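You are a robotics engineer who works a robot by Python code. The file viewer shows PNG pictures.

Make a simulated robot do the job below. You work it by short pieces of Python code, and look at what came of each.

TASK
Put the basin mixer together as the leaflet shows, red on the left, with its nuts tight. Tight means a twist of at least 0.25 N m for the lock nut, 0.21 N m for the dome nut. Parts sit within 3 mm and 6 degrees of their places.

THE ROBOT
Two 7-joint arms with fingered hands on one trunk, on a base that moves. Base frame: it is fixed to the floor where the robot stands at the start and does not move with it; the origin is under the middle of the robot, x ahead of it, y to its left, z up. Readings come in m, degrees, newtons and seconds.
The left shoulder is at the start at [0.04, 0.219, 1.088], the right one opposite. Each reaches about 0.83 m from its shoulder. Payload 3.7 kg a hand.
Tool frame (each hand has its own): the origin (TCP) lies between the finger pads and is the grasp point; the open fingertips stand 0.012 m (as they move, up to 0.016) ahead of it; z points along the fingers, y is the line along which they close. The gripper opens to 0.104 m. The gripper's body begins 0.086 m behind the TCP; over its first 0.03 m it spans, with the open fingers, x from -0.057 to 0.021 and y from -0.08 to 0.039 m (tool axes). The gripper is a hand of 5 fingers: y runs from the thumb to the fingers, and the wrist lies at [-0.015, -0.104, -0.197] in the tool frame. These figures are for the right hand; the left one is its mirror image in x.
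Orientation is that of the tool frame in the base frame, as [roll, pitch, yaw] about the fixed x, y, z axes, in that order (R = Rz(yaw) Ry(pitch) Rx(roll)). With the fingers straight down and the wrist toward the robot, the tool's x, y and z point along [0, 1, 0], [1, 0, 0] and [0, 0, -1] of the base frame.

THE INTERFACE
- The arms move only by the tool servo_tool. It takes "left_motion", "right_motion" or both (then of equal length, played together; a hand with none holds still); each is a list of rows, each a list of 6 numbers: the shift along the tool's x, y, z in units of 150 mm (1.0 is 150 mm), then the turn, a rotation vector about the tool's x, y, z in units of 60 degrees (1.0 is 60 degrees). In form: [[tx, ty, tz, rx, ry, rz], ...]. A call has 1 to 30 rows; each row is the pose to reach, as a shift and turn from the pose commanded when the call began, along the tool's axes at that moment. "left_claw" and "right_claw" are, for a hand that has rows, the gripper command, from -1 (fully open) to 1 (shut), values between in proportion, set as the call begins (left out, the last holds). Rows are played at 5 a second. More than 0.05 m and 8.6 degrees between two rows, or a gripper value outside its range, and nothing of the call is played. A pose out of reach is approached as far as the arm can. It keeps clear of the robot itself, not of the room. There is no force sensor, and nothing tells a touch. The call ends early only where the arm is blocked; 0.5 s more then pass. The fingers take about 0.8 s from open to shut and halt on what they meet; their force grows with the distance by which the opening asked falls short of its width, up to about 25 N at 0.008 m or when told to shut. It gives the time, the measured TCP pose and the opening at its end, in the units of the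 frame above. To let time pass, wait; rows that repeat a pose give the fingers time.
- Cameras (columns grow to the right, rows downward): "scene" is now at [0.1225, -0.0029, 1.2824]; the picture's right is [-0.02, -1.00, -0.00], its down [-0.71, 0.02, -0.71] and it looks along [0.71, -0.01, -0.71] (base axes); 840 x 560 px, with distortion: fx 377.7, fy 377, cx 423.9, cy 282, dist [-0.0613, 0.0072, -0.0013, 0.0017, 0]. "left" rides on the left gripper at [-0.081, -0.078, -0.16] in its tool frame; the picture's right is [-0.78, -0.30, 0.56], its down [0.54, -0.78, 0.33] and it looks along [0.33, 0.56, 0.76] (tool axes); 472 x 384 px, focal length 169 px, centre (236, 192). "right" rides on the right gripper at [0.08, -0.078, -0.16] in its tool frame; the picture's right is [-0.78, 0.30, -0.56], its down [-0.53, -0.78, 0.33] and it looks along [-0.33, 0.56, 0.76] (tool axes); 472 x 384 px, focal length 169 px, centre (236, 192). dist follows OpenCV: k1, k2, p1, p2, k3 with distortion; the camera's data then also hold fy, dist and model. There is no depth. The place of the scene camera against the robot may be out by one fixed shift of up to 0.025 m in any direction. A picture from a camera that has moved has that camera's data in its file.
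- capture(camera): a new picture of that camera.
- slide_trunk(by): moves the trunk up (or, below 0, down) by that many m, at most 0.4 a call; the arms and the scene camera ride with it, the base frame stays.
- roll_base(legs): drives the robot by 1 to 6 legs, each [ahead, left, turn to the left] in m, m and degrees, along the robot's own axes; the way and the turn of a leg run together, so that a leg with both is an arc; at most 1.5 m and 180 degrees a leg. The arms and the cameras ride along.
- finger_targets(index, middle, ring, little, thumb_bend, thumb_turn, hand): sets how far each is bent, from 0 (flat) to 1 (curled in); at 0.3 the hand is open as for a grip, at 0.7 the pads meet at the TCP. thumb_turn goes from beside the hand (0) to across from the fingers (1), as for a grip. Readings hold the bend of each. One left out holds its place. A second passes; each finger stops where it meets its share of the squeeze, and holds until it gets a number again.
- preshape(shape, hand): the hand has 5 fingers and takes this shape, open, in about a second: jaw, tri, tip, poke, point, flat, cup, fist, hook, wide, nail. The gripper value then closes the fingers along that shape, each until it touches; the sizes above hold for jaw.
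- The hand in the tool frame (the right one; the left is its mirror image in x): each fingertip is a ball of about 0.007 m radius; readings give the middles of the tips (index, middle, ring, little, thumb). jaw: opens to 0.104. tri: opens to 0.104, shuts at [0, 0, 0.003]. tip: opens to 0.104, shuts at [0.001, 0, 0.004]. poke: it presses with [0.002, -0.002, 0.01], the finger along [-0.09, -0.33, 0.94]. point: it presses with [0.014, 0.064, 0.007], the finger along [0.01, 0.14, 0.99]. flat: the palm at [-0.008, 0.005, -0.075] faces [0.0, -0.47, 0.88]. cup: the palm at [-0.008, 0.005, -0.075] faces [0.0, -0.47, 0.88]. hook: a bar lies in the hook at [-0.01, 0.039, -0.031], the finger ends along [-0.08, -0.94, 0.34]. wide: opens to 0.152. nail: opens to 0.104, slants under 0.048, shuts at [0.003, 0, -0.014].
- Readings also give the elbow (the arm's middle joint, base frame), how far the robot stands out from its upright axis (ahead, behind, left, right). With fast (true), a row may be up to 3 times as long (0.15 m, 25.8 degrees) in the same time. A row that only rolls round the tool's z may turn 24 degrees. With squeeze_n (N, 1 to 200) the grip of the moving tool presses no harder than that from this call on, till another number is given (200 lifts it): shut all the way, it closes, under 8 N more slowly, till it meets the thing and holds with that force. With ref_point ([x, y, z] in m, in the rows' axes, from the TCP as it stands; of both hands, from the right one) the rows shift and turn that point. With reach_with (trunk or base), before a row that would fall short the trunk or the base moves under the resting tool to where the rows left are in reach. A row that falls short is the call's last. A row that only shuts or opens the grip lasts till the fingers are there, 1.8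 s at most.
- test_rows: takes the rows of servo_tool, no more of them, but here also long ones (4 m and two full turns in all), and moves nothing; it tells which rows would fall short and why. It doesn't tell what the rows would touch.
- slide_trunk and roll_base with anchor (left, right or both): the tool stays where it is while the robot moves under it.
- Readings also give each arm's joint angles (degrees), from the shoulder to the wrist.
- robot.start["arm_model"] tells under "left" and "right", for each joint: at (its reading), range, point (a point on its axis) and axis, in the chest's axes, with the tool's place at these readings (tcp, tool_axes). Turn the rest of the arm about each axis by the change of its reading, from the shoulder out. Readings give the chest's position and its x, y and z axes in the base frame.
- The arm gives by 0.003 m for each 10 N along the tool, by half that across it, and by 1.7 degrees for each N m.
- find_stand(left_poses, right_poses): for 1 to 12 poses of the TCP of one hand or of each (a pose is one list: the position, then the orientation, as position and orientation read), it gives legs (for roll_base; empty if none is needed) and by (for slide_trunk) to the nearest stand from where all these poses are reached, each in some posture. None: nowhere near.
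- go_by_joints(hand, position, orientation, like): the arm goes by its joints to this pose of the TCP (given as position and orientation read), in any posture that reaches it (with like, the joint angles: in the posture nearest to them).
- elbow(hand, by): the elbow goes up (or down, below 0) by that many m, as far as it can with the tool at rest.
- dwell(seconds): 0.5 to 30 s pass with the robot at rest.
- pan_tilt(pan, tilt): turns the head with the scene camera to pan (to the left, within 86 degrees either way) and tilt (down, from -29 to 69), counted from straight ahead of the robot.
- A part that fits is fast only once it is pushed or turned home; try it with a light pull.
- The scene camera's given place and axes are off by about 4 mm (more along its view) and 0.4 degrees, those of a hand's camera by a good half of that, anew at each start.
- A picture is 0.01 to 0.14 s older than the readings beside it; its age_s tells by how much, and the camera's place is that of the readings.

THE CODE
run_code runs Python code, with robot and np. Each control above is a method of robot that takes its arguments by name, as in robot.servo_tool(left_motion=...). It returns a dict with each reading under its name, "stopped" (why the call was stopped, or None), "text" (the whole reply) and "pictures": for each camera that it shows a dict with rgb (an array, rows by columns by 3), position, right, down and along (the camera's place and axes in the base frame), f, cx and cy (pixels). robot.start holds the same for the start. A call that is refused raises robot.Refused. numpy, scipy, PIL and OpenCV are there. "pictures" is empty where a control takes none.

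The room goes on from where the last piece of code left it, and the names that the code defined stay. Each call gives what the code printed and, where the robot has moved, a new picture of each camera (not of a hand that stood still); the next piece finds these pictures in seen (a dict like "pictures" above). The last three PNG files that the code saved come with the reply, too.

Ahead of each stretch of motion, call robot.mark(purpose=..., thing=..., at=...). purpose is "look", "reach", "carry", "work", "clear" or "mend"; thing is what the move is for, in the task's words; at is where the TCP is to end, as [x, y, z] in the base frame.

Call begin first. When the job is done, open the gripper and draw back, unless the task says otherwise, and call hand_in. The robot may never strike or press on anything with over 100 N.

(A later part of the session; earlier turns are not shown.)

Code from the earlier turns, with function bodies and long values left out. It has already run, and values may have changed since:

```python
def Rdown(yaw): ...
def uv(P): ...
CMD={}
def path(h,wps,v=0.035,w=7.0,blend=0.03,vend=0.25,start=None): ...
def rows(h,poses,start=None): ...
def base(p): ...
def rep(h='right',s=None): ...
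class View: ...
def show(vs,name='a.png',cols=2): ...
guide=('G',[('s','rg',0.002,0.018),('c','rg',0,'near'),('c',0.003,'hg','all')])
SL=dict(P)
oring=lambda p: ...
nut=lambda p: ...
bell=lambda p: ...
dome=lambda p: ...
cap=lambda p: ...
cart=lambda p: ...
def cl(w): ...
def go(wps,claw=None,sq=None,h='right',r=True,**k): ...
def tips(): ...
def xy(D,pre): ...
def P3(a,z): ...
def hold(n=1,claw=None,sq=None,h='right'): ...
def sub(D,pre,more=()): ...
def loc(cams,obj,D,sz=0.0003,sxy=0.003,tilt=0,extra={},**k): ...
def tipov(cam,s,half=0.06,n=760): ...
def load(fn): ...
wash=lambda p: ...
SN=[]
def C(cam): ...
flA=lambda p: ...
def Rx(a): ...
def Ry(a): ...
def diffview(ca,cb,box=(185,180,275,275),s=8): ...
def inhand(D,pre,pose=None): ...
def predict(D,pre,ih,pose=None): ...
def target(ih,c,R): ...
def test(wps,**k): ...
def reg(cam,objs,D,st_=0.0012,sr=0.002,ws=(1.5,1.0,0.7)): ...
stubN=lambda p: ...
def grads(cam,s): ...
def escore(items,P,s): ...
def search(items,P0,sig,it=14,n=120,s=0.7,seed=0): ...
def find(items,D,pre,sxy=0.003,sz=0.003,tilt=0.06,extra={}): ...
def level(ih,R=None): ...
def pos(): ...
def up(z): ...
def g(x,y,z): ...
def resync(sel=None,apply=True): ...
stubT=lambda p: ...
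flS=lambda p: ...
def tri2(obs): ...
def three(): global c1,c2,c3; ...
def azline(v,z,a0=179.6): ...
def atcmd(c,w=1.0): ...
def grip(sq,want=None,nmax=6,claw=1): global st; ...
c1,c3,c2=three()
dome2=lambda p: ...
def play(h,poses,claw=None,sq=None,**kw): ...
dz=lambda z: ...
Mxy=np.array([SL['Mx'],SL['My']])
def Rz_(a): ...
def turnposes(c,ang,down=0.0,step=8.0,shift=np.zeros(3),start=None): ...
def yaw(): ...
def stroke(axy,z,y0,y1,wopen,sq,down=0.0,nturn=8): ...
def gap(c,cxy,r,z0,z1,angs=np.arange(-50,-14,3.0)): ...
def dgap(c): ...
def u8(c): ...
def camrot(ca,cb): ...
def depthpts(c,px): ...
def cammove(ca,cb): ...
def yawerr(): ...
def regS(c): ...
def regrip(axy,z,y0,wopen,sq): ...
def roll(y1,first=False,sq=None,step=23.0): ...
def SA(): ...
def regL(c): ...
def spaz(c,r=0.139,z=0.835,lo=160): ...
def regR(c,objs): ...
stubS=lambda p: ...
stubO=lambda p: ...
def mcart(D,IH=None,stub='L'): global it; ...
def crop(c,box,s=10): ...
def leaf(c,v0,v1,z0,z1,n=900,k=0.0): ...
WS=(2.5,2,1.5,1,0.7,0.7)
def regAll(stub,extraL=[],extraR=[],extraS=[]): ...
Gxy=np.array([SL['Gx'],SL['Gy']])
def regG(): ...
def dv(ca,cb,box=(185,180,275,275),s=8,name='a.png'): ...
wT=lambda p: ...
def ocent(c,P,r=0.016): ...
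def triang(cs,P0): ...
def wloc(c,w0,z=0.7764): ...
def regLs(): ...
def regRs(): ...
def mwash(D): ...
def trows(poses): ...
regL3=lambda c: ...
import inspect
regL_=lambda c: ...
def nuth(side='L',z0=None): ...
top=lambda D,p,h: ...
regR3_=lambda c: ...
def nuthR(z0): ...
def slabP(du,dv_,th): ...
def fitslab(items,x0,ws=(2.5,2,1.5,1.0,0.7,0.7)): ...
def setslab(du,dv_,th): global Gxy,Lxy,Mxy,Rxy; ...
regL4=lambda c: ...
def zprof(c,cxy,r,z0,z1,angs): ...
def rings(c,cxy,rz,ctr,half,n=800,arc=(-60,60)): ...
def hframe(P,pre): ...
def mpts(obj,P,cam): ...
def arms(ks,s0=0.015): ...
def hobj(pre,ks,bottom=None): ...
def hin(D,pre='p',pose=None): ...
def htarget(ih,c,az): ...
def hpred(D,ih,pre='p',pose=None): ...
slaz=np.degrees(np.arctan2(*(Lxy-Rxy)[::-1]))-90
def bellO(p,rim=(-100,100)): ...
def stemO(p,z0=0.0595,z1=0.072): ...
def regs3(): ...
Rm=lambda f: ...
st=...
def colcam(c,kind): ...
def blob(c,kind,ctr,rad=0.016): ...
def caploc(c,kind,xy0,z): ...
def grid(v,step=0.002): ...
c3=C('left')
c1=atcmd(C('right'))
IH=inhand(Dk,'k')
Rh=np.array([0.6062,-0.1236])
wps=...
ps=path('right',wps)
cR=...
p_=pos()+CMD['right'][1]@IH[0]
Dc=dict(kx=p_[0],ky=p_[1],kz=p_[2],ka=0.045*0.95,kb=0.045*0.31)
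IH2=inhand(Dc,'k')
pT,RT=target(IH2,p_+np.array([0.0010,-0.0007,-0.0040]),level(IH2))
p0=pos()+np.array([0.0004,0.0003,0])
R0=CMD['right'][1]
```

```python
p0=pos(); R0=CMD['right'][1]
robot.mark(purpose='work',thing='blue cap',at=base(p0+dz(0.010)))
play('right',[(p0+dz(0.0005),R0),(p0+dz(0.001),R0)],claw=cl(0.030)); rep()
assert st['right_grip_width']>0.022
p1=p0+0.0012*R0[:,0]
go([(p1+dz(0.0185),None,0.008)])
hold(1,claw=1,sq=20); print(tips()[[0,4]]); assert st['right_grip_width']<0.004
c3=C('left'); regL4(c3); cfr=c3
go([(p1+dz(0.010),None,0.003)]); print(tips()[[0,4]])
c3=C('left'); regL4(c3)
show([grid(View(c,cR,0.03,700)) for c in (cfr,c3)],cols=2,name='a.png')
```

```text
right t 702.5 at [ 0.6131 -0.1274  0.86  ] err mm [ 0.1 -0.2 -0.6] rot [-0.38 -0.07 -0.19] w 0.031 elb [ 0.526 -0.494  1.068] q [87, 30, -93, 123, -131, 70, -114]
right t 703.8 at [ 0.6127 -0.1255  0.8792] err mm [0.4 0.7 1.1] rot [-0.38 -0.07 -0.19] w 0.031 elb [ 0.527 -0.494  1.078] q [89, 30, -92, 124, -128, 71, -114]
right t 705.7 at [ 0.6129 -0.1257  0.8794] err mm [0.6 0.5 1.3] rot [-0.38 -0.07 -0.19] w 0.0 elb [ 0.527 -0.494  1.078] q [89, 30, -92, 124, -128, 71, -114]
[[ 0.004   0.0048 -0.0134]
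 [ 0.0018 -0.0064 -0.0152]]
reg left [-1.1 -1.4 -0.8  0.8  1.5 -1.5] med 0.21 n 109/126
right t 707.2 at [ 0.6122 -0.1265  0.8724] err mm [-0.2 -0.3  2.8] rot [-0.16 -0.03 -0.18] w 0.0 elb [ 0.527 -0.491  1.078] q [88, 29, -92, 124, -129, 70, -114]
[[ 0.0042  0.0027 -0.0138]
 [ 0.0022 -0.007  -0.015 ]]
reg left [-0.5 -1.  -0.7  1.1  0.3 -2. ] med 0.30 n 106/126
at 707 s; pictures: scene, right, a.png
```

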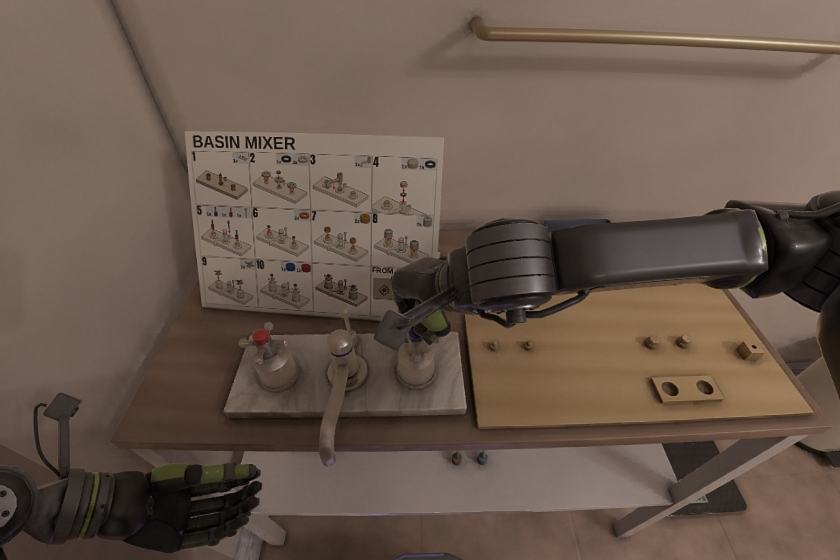

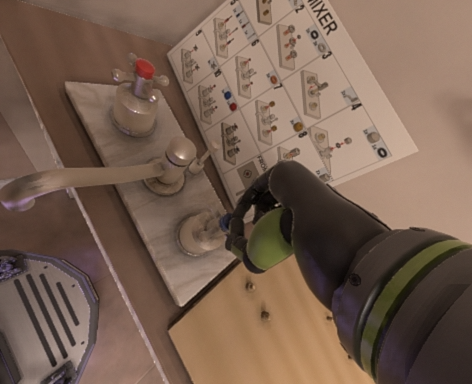

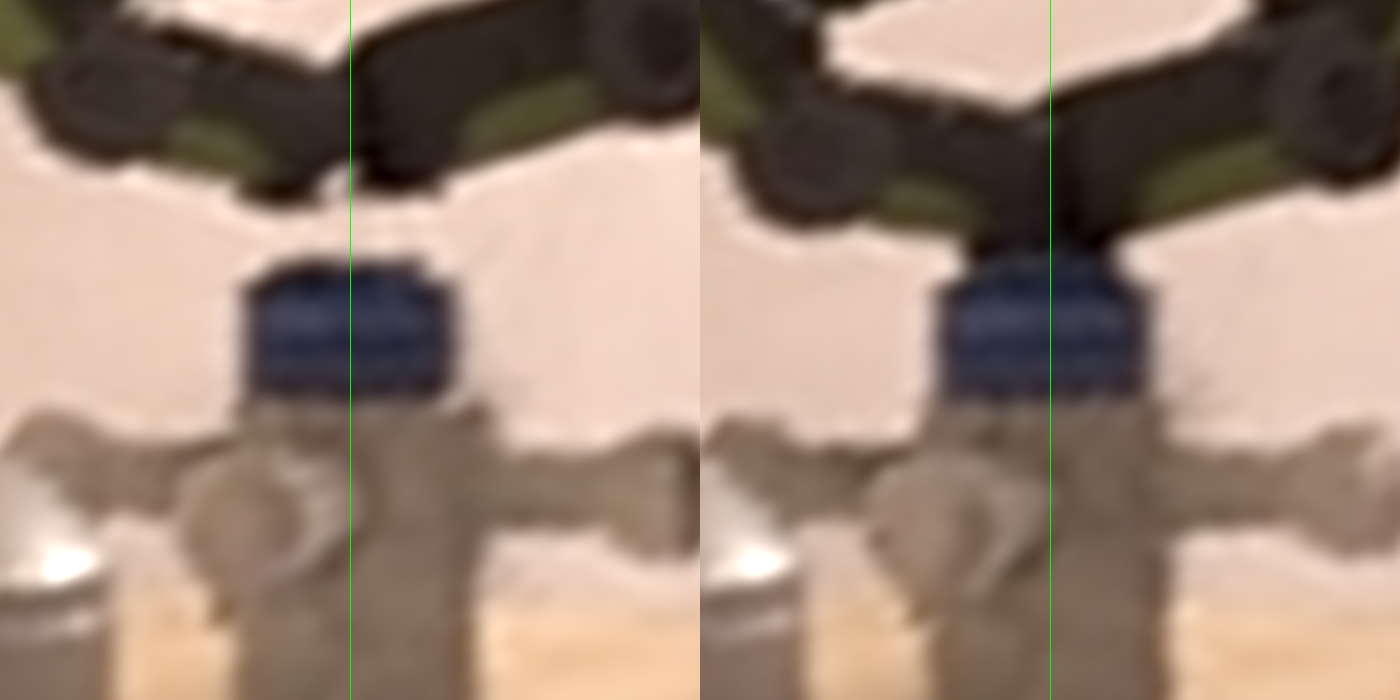

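```python
pT=P3((0.575,-0.135),0.915)
wps=[(pos()+dz(0.025),None,0.012),(pT,Rdown(-15),0.02)]
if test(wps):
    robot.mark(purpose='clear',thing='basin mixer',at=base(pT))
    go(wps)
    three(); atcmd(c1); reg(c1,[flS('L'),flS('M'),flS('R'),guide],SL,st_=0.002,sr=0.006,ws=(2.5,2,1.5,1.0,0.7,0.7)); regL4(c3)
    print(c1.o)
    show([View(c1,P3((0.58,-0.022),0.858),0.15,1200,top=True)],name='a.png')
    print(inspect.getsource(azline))
```

```text
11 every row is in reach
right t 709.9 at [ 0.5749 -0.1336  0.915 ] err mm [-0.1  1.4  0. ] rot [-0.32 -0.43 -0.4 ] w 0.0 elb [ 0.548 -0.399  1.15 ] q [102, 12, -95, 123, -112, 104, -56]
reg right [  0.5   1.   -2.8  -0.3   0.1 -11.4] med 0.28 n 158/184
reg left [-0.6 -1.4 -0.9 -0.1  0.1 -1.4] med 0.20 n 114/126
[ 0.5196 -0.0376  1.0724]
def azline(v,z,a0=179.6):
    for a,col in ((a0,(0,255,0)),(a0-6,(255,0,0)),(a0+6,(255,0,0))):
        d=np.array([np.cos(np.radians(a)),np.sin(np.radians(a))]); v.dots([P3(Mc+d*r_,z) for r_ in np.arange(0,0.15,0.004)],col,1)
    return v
at 710 s; pictures: scene, right, a.png
```

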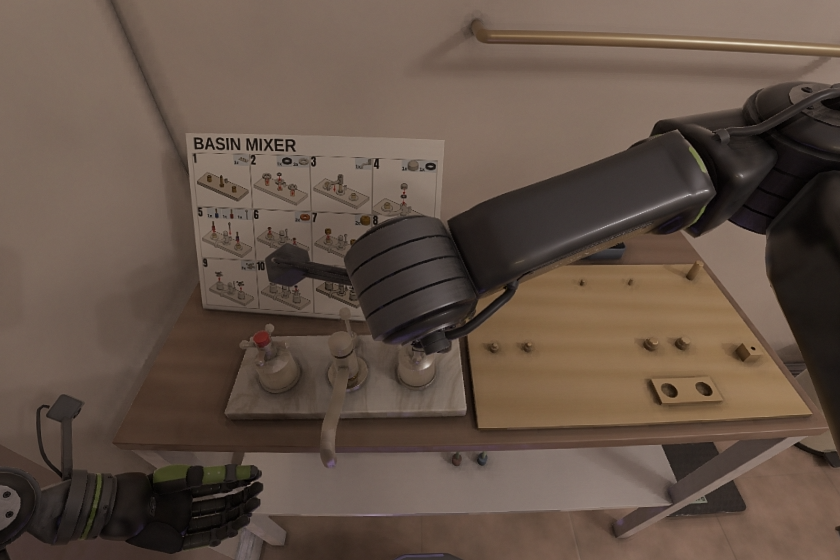

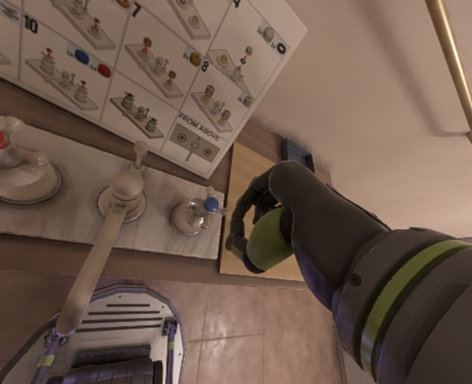

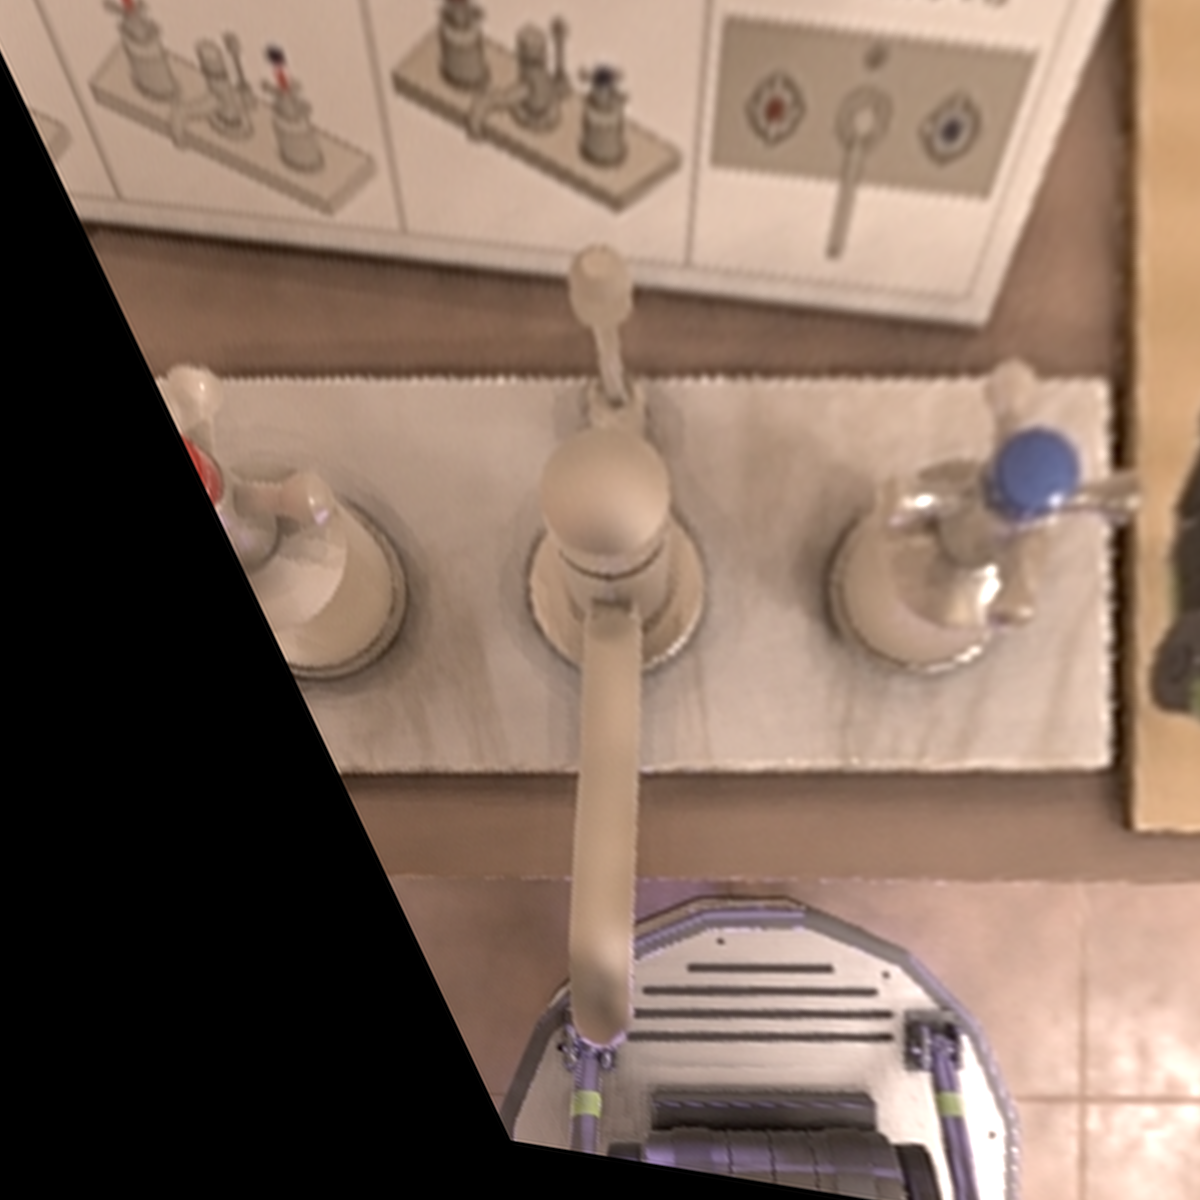

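```python
pT=P3((0.49,-0.36),0.94)
wps=[(pT,Rdown(-15),0.035)]
if test(wps):
    ps=path('right',wps); rr=rows('right',ps)
    robot.mark(purpose='clear',thing='basin mixer',at=base(pT))
    st=robot.servo_tool(right_motion=rr,left_motion=[[0,0,0,0,0,0]]*len(rr),right_claw=-1,left_claw=-1)
    CMD['right']=ps[-1]; print(st['stopped']); rep(); print(st['left_grip_width'],uv(st['left_position']))
    three(); reg(c2,[flS('L'),flS('R'),flS('M')],SL,ws=WS); regL4(c3)
    cM=P3(Mxy,0.82)
    show([View(c2,cM,0.15,900),View(c3,P3((0.61,0.01),0.825),0.1,900)],name='a.png')
    print('spout az',spaz(c2),'slab normal',180+slaz)
    Gk=[(0.008,0.858),(0.008,0.850)]
    show([rings(c3,Mxy,[(0.0157,0.8497),(0.0157,0.846),(0.0289,0.7874)],P3(Mxy,0.83),0.055,700),rings(c2,Gxy,[(0.007,0.858),(0.003,0.801)],P3(Gxy,0.83),0.055,700,arc=(0,350))],name='b.png')
```

```text
9 right hand would fall short: row 5, 6, 7, 8, 9, 10 (row 5: joint 4 at its end (1 is at the shoulder); short by 0.023 m and 0.0 degrees; the last pose is in reach with the trunk moved by -0.15 m; with reach_with the robot looks for a place from which the rows are in reach)
at 710 s; pictures: scene
```

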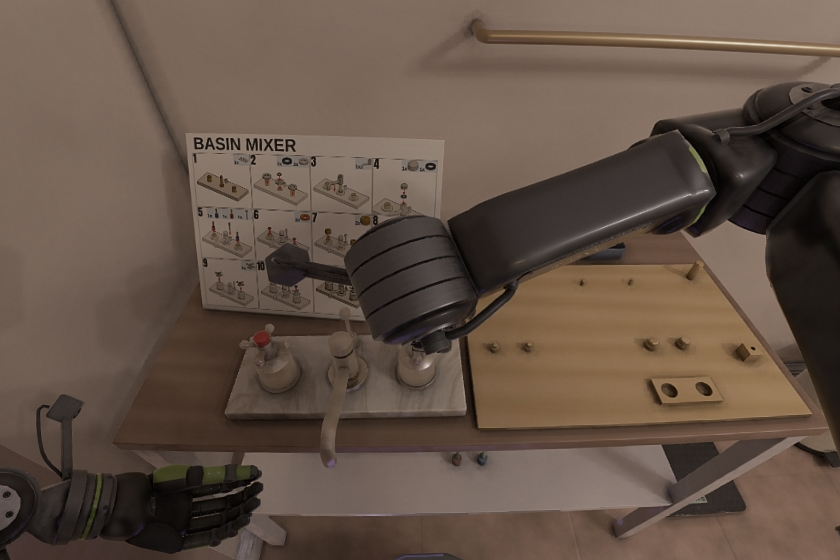

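```python
pT=P3((0.61,-0.42),0.93)
wps=[(pT,Rdown(-15),0.04)]
if test(wps):
    ps=path('right',wps); rr=rows('right',ps)
    robot.mark(purpose='clear',thing='basin mixer',at=base(pT))
    st=robot.servo_tool(right_motion=rr,left_motion=[[0,0,0,0,0,0]]*len(rr),right_claw=-1,left_claw=-1)
    CMD['right']=ps[-1]; print(st['stopped']); rep(); print(st['left_grip_width'],uv(st['left_position']))
    three(); reg(c2,[flS('L'),flS('R'),flS('M')],SL,ws=WS); regL4(c3)
    cM=P3(Mxy,0.82)
    show([View(c2,cM,0.15,900),View(c3,P3((0.61,0.01),0.825),0.1,900)],name='a.png')
    print('spout az',spaz(c2),'slab normal',180+slaz)
    show([rings(c3,Mxy,[(0.0157,0.8497),(0.0157,0.846),(0.0289,0.7874)],P3(Mxy,0.83),0.055,700),rings(c2,Gxy,[(0.007,0.858),(0.003,0.801)],P3(Gxy,0.83),0.055,700,arc=(0,350))],name='b.png')
```

```text
9 every row is in reach
None
right t 712.8 at [ 0.6107 -0.4191  0.9304] err mm [0.7 0.9 0.4] rot [-0.27 -0.24 -0.1 ] w 0.0992 elb [ 0.349 -0.654  1.12 ] q [109, 73, -101, 135, -118, 83, -102]
0.1015 [0.4542 0.0785 0.7995]
reg scene [ 0.1 -0.2  0.6 -0.1 -0.5  0.2] med 0.38 n 110/123
reg left [-2.1  0.8  1.4 -2.2  0.6 -1. ] med 0.21 n 114/126
spout az 170.04999999999941 slab normal 180.13672782352313
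at 713 s; pictures: scene, right, left, a.png, b.png
```

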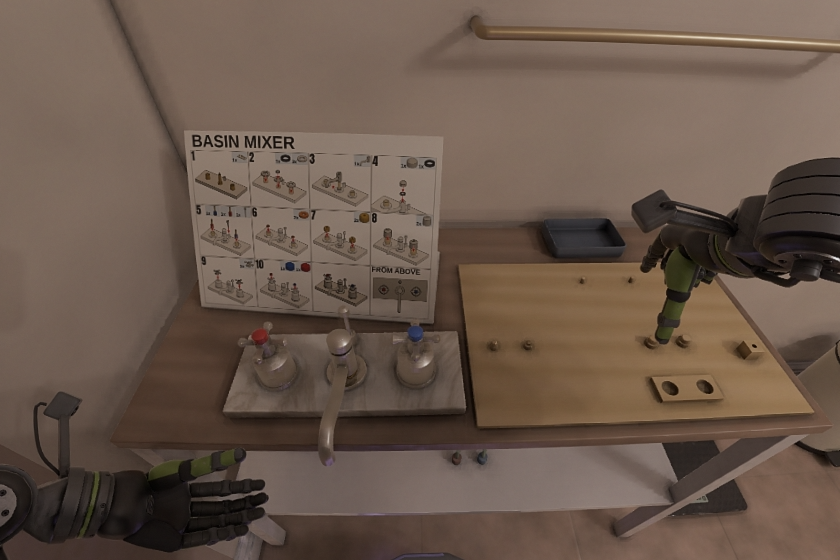

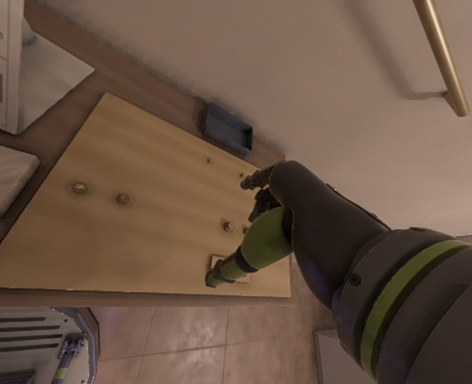

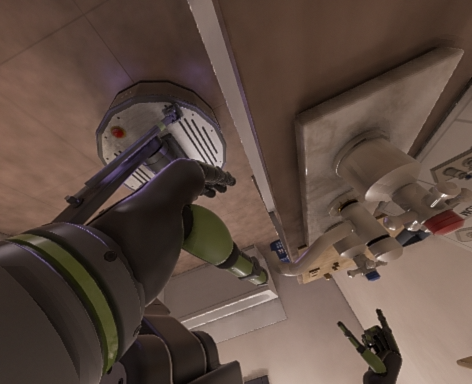

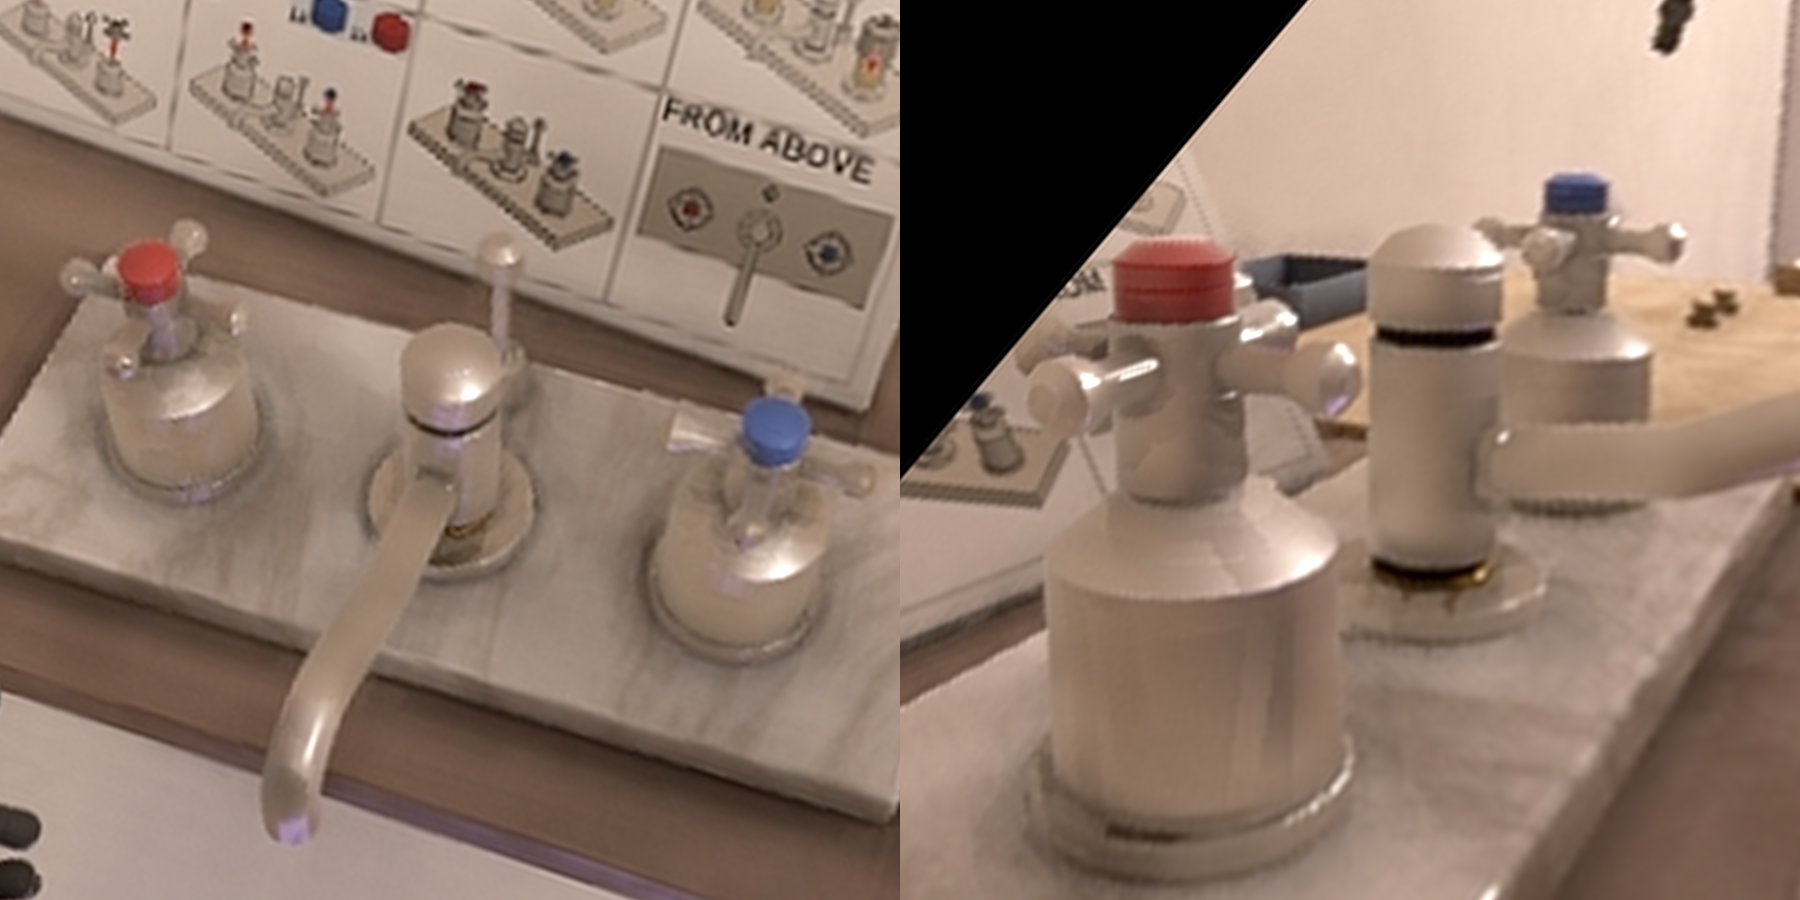

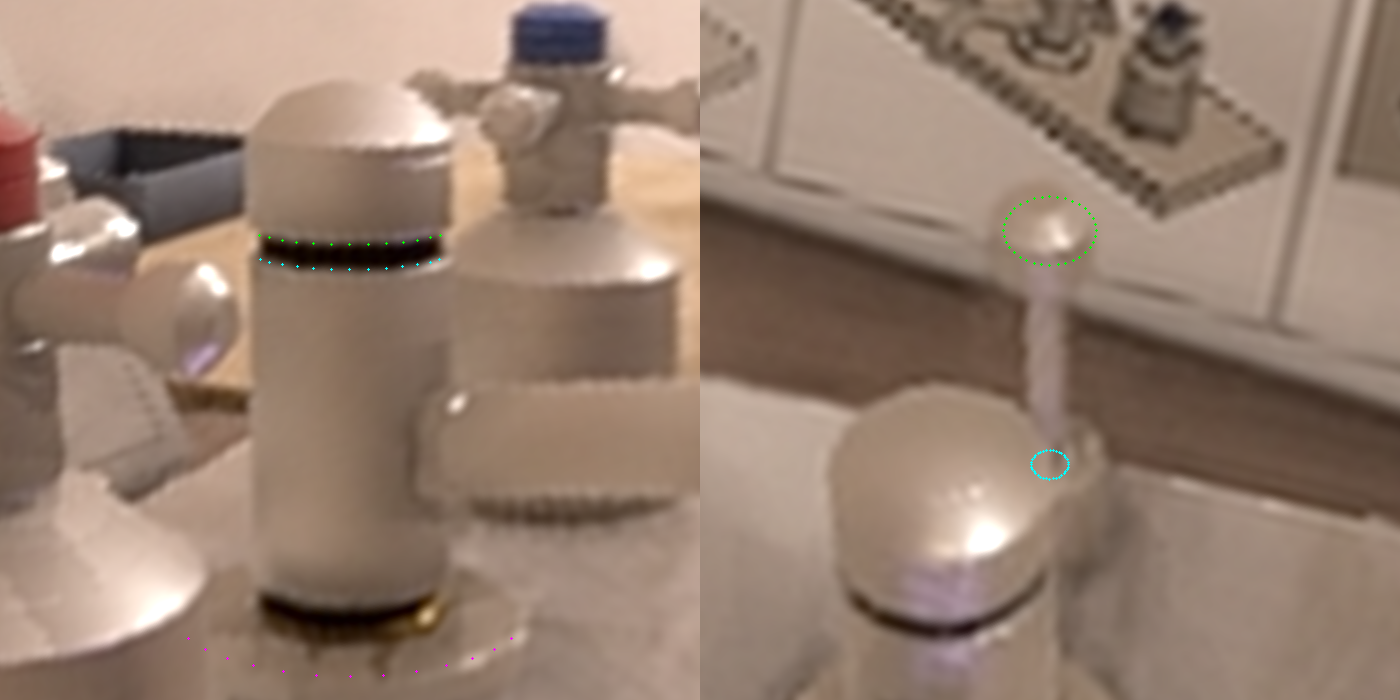

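```python
Mc=Mxy
def azl(c,n=700):
    v=View(c,P3(Mxy+[-0.075,0],0.83),0.09,n,top=True)
    for a,col in ((180.14,(0,255,0)),(174.14,(255,0,0)),(186.14,(255,0,0))):
        d=np.array([np.cos(np.radians(a)),np.sin(np.radians(a))])
        prof=[(0.02,0.815),(0.04,0.816),(0.06,0.82),(0.08,0.831),(0.1,0.843),(0.115,0.848),(0.13,0.844),(0.139,0.835),(0.142,0.825)]
        v.dots([P3(Mxy+d*r_,z) for r_,z in prof],col,2.5)
    return v
ctop=[c for c in SN if c.p['cam']=='right'][-2]
show([azl(c2),azl(ctop)],name='a.png')
```

```text
at 713 s; pictures: a.png
```

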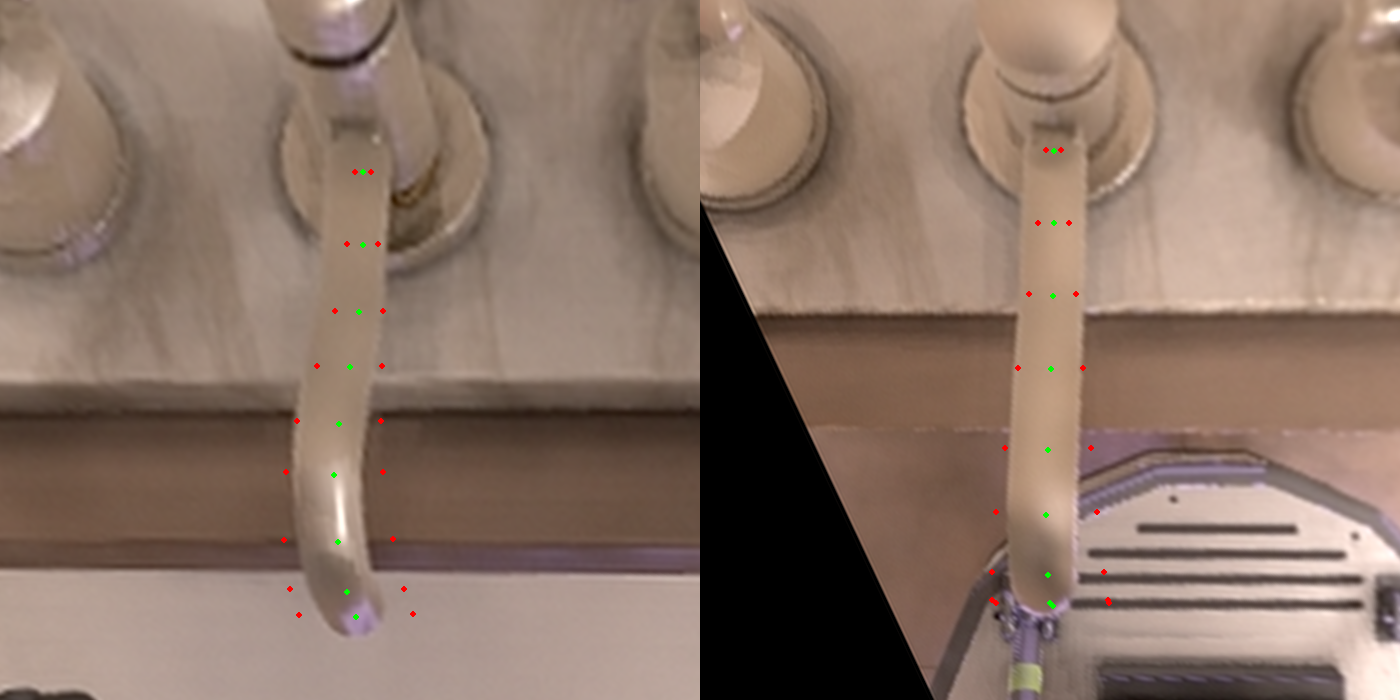

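Request:
hand_in()

```text
Handed in.
```

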